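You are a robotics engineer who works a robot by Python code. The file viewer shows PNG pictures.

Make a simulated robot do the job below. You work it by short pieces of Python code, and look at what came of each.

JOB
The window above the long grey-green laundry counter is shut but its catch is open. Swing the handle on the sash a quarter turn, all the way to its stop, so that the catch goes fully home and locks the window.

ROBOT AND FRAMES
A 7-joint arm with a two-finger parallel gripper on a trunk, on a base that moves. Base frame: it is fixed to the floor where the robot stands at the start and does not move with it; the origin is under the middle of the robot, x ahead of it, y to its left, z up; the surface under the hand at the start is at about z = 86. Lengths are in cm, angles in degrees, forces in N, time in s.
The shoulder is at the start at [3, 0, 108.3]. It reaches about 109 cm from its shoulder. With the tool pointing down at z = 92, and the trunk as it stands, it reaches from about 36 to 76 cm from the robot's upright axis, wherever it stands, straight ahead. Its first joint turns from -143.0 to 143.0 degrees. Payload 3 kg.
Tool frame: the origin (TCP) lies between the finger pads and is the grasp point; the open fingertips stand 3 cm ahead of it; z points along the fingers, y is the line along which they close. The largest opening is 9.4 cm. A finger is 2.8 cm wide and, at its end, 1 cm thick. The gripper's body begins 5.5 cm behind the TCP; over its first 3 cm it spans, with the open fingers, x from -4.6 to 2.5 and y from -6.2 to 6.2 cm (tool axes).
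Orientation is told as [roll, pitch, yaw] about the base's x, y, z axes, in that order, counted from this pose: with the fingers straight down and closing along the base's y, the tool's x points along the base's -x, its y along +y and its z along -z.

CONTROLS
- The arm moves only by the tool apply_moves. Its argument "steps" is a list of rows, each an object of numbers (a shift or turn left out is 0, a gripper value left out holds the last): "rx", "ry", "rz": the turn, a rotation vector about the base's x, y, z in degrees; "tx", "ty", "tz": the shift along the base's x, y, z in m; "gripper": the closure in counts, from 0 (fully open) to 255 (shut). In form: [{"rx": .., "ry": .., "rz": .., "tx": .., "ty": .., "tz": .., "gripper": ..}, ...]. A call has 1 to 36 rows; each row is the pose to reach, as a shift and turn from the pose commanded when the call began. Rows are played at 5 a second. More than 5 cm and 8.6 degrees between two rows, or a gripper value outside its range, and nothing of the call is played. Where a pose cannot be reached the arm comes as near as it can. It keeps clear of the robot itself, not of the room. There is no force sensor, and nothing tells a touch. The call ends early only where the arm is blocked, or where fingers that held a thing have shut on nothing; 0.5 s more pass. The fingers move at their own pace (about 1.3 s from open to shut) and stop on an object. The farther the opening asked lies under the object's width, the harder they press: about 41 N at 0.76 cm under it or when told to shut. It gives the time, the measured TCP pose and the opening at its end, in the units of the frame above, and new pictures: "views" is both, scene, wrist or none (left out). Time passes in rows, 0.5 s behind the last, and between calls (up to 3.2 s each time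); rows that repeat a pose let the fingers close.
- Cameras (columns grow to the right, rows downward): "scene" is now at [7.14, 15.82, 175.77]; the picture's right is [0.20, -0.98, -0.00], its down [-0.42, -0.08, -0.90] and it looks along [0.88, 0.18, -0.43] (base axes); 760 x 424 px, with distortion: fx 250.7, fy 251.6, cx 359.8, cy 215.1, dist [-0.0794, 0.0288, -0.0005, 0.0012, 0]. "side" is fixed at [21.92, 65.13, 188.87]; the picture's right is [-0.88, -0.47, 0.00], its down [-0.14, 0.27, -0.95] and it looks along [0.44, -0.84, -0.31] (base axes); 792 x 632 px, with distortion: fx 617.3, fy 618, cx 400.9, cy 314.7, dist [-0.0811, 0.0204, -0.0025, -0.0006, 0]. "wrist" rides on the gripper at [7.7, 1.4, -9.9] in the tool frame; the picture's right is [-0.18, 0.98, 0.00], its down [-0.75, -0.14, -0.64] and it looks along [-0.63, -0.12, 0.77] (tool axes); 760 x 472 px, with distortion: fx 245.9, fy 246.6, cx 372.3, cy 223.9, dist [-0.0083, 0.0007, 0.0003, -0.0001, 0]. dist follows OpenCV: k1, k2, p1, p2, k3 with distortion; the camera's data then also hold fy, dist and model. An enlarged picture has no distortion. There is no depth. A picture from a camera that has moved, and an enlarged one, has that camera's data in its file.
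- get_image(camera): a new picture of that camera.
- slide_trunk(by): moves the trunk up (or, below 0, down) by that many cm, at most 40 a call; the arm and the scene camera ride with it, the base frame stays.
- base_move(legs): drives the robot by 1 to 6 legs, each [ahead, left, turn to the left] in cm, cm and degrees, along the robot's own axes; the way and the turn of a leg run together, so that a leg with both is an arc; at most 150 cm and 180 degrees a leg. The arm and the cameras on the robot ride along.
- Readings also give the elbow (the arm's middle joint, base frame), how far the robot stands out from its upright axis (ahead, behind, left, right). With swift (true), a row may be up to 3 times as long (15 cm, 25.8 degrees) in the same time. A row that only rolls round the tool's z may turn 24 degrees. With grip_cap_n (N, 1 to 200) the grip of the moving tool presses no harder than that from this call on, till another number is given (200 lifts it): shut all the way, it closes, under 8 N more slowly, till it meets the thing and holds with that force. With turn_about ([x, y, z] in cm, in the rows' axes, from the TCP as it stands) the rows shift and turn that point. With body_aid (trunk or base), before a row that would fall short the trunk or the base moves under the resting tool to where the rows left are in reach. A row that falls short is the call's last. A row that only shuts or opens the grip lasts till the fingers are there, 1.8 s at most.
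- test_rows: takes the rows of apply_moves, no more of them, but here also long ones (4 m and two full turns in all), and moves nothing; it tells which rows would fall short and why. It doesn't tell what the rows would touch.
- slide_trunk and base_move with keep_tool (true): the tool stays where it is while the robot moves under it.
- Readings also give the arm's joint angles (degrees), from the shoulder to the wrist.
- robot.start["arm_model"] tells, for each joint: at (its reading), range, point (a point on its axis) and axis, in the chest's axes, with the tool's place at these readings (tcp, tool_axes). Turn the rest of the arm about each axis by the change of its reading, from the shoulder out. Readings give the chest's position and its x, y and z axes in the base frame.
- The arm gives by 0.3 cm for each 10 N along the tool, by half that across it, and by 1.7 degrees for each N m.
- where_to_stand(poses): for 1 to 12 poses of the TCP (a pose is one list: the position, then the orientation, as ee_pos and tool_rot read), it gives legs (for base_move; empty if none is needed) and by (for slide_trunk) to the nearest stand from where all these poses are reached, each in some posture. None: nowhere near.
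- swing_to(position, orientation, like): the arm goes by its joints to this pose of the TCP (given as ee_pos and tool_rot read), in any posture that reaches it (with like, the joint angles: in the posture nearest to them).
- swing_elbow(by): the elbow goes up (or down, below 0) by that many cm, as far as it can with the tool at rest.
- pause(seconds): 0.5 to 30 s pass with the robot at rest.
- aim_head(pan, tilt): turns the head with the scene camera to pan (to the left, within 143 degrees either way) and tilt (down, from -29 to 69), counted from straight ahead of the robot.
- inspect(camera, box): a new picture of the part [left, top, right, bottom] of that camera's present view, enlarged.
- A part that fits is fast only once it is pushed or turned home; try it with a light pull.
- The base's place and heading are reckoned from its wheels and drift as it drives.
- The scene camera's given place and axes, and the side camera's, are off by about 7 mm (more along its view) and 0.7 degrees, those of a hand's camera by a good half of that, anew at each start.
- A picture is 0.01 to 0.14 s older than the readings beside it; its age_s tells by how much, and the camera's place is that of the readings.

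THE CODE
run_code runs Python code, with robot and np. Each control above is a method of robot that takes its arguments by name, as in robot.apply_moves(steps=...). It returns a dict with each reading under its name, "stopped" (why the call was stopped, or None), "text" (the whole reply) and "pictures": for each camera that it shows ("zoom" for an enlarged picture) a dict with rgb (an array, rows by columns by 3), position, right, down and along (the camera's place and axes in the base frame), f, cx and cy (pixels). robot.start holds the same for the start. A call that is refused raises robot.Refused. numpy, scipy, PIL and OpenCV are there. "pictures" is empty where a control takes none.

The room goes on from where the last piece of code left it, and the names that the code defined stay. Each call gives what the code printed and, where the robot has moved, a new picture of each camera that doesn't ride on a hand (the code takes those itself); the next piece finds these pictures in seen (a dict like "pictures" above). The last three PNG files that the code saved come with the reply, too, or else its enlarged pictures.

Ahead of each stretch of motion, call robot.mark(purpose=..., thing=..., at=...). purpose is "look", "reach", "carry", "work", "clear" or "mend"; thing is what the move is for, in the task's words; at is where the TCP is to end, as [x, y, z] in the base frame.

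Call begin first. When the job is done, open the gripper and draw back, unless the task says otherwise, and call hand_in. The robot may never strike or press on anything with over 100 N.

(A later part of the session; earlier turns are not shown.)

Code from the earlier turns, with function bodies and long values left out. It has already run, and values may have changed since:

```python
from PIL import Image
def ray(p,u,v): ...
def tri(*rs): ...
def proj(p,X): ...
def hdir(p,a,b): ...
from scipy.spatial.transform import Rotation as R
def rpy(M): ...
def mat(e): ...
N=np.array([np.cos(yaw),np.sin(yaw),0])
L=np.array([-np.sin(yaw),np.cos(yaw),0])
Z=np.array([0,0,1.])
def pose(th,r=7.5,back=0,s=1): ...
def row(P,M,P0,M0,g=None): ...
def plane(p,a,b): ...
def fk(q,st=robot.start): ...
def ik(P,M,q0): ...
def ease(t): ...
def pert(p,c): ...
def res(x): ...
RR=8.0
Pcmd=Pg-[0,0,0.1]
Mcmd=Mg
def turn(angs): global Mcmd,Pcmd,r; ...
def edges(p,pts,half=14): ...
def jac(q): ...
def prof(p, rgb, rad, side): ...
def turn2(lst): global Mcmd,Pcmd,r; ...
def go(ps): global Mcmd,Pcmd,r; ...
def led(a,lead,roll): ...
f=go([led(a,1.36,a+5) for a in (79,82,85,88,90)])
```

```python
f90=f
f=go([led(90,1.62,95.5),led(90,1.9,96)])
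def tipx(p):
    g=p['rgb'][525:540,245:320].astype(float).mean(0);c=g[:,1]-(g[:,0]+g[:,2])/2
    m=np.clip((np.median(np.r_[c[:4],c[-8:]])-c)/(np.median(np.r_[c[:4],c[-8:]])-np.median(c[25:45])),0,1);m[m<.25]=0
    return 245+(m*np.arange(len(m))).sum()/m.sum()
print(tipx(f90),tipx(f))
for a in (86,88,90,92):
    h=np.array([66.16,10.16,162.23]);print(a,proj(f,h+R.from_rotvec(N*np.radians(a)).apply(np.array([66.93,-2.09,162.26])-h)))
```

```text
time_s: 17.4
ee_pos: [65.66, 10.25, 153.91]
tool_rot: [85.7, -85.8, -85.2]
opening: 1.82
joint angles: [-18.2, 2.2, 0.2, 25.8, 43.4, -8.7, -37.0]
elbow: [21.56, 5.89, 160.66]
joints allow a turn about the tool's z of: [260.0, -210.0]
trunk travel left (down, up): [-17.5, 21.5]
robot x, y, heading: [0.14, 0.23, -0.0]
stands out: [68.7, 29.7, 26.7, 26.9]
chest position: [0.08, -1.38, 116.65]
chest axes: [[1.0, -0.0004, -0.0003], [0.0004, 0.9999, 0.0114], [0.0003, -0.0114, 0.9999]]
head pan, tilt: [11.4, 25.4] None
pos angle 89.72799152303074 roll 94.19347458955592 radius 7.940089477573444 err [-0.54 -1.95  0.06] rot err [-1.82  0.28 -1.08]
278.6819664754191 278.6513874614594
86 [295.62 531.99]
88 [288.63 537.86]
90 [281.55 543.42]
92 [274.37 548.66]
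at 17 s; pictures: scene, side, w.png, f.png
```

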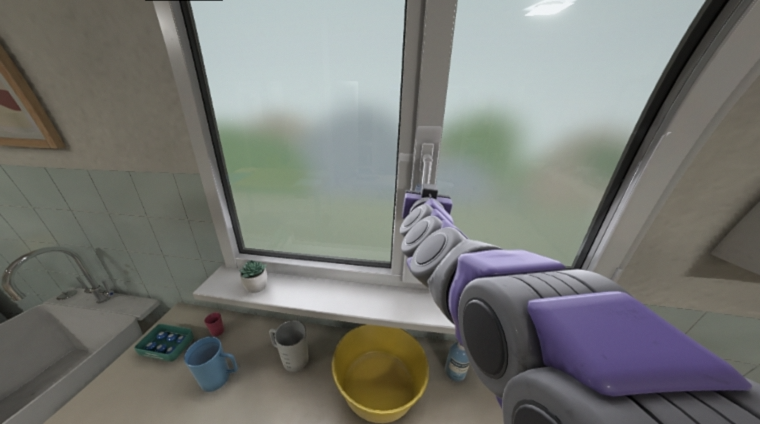

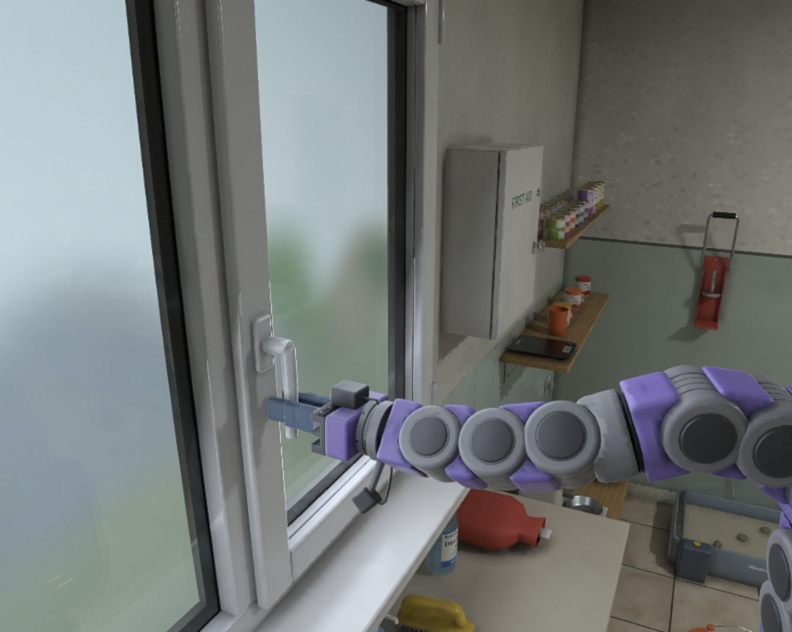

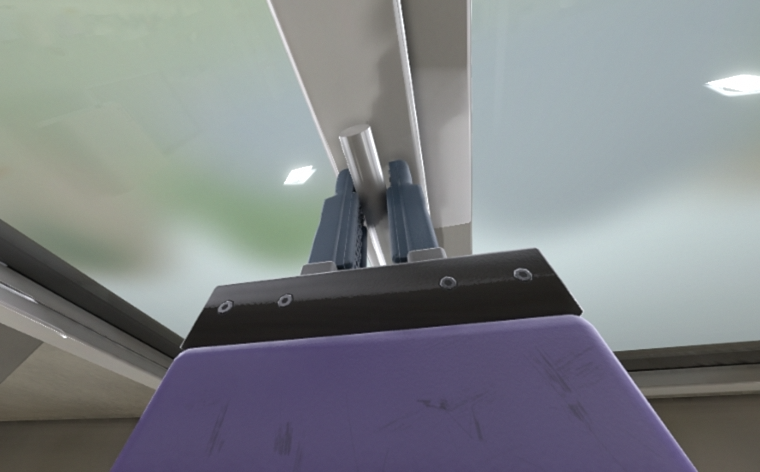

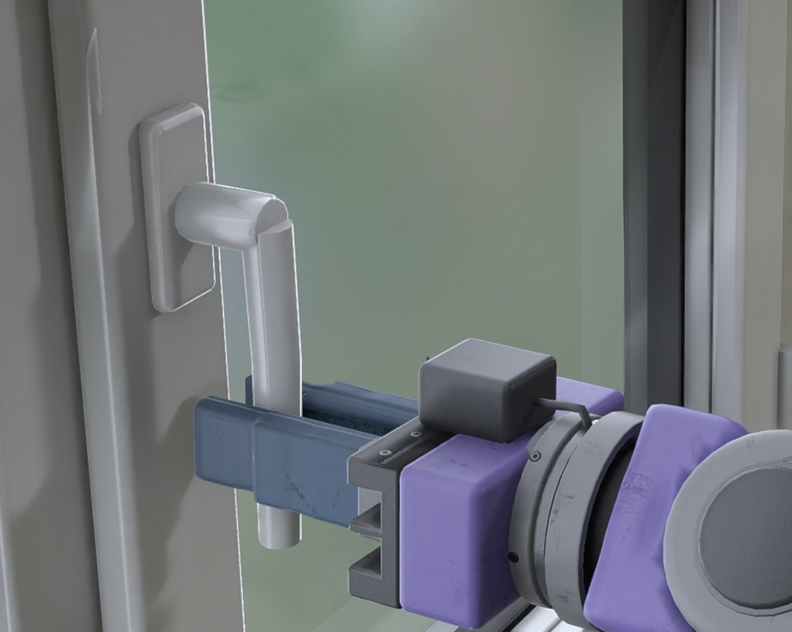

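```python
Pe=pose(90,r=RR)[0]-N*0.2+L*0.05;Me=pose(90)[1]
seq=[(Pe+L*1.0+N*0.2,pose(93.5)[1],255),(Pe+L*0.2,pose(90.7)[1],255),(Pe,Me,200),(Pe,Me,150)]
seq+=[(Pe-N*b,Me,g) for b,g in ((0.6,100),(2.2,50),(4.6,0),(7.2,0),(9.6,0),(11.3,0),(12,0))]
rows=[row(p,m,Pcmd,Mcmd,g) for p,m,g in seq]
t=robot.test_rows(steps=rows)['text'];print(t)
if 'every row' in t:
    robot.mark(purpose='clear',thing='handle on the sash',at=[float(x) for x in seq[-1][0]])
    r=robot.apply_moves(steps=rows,views='wrist');print(r['text'],r['stopped'])
    Image.fromarray(r['pictures']['wrist']['rgb']).save('w.png')
    f=robot.inspect(camera='side',box=[215,285,435,461])['pictures']['zoom'];Image.fromarray(f['rgb']).save('f.png');print(tipx(f))
    Image.fromarray(robot.inspect(camera='scene',box=[355,130,505,215])['pictures']['zoom']['rgb']).save('s.png')
```

```text
every row is in reach
time_s: 20.2
ee_pos: [53.71, 9.89, 153.88]
tool_rot: [111.0, -89.9, -109.4]
opening: 9.34
joint angles: [-20.8, -4.6, 0.1, 31.9, 40.8, -10.1, -36.8]
elbow: [10.4, 2.42, 162.29]
joints allow a turn about the tool's z of: [270.0, -40.0]
trunk travel left (down, up): [-17.5, 21.5]
robot x, y, heading: [0.14, 0.27, -0.0]
stands out: [56.9, 29.2, 26.7, 26.9]
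chest position: [0.14, 0.15, 116.73]
chest axes: [[1.0, 0.0, -0.001], [0.0, 1.0, -0.0009], [0.001, 0.0009, 1.0]]
head pan, tilt: [11.4, 25.4] None
278.8360364490802
at 20 s; pictures: scene, side, w.png, f.png, s.png
```

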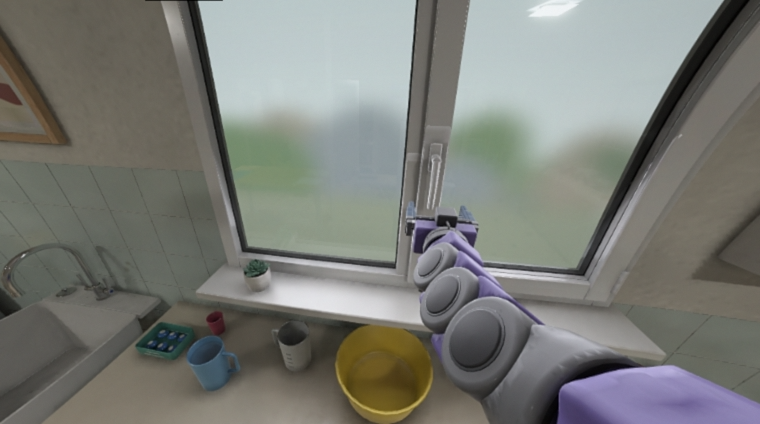

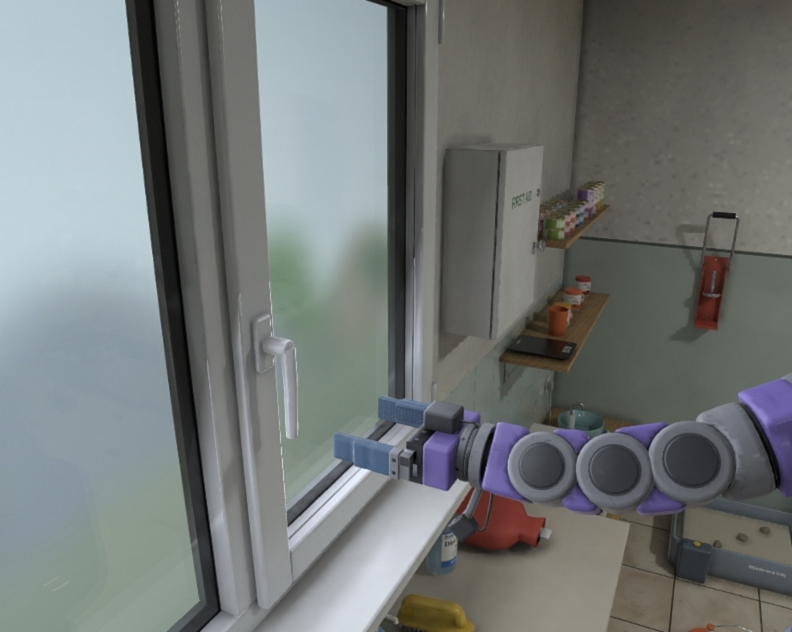

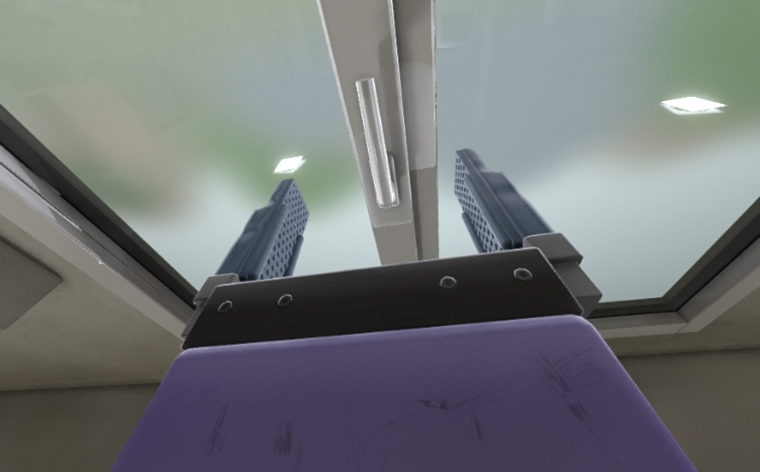

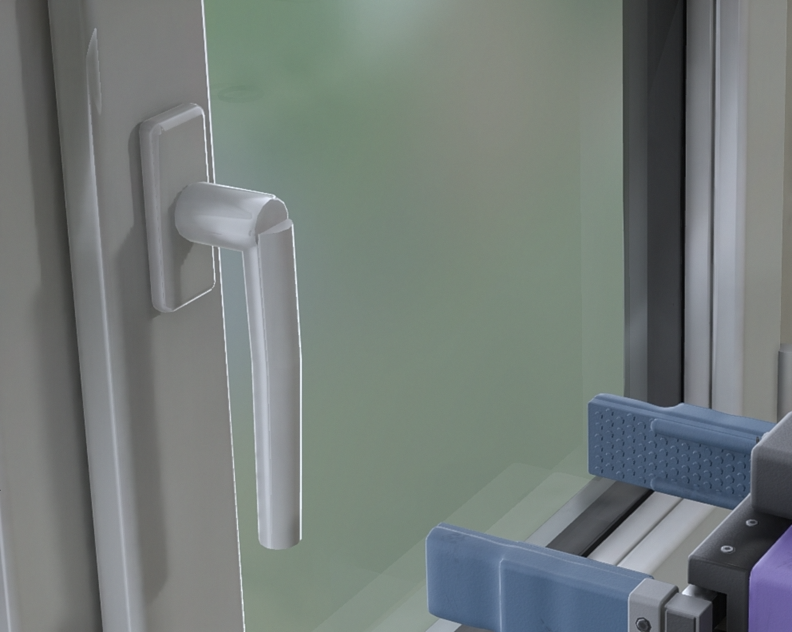

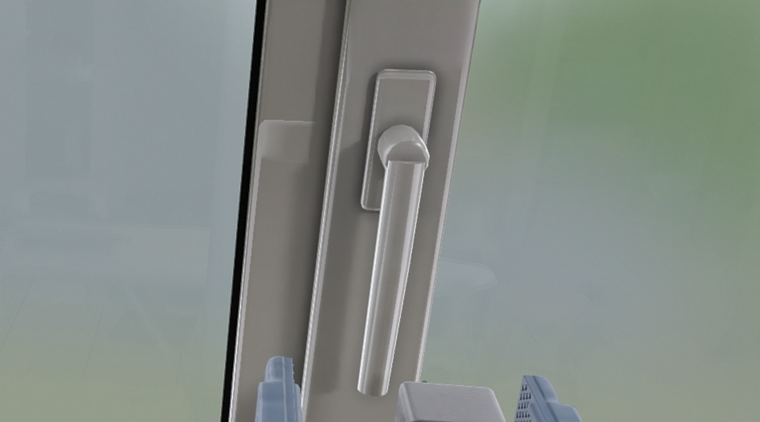

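Request:
hand_in()

```text
Handed in.
```

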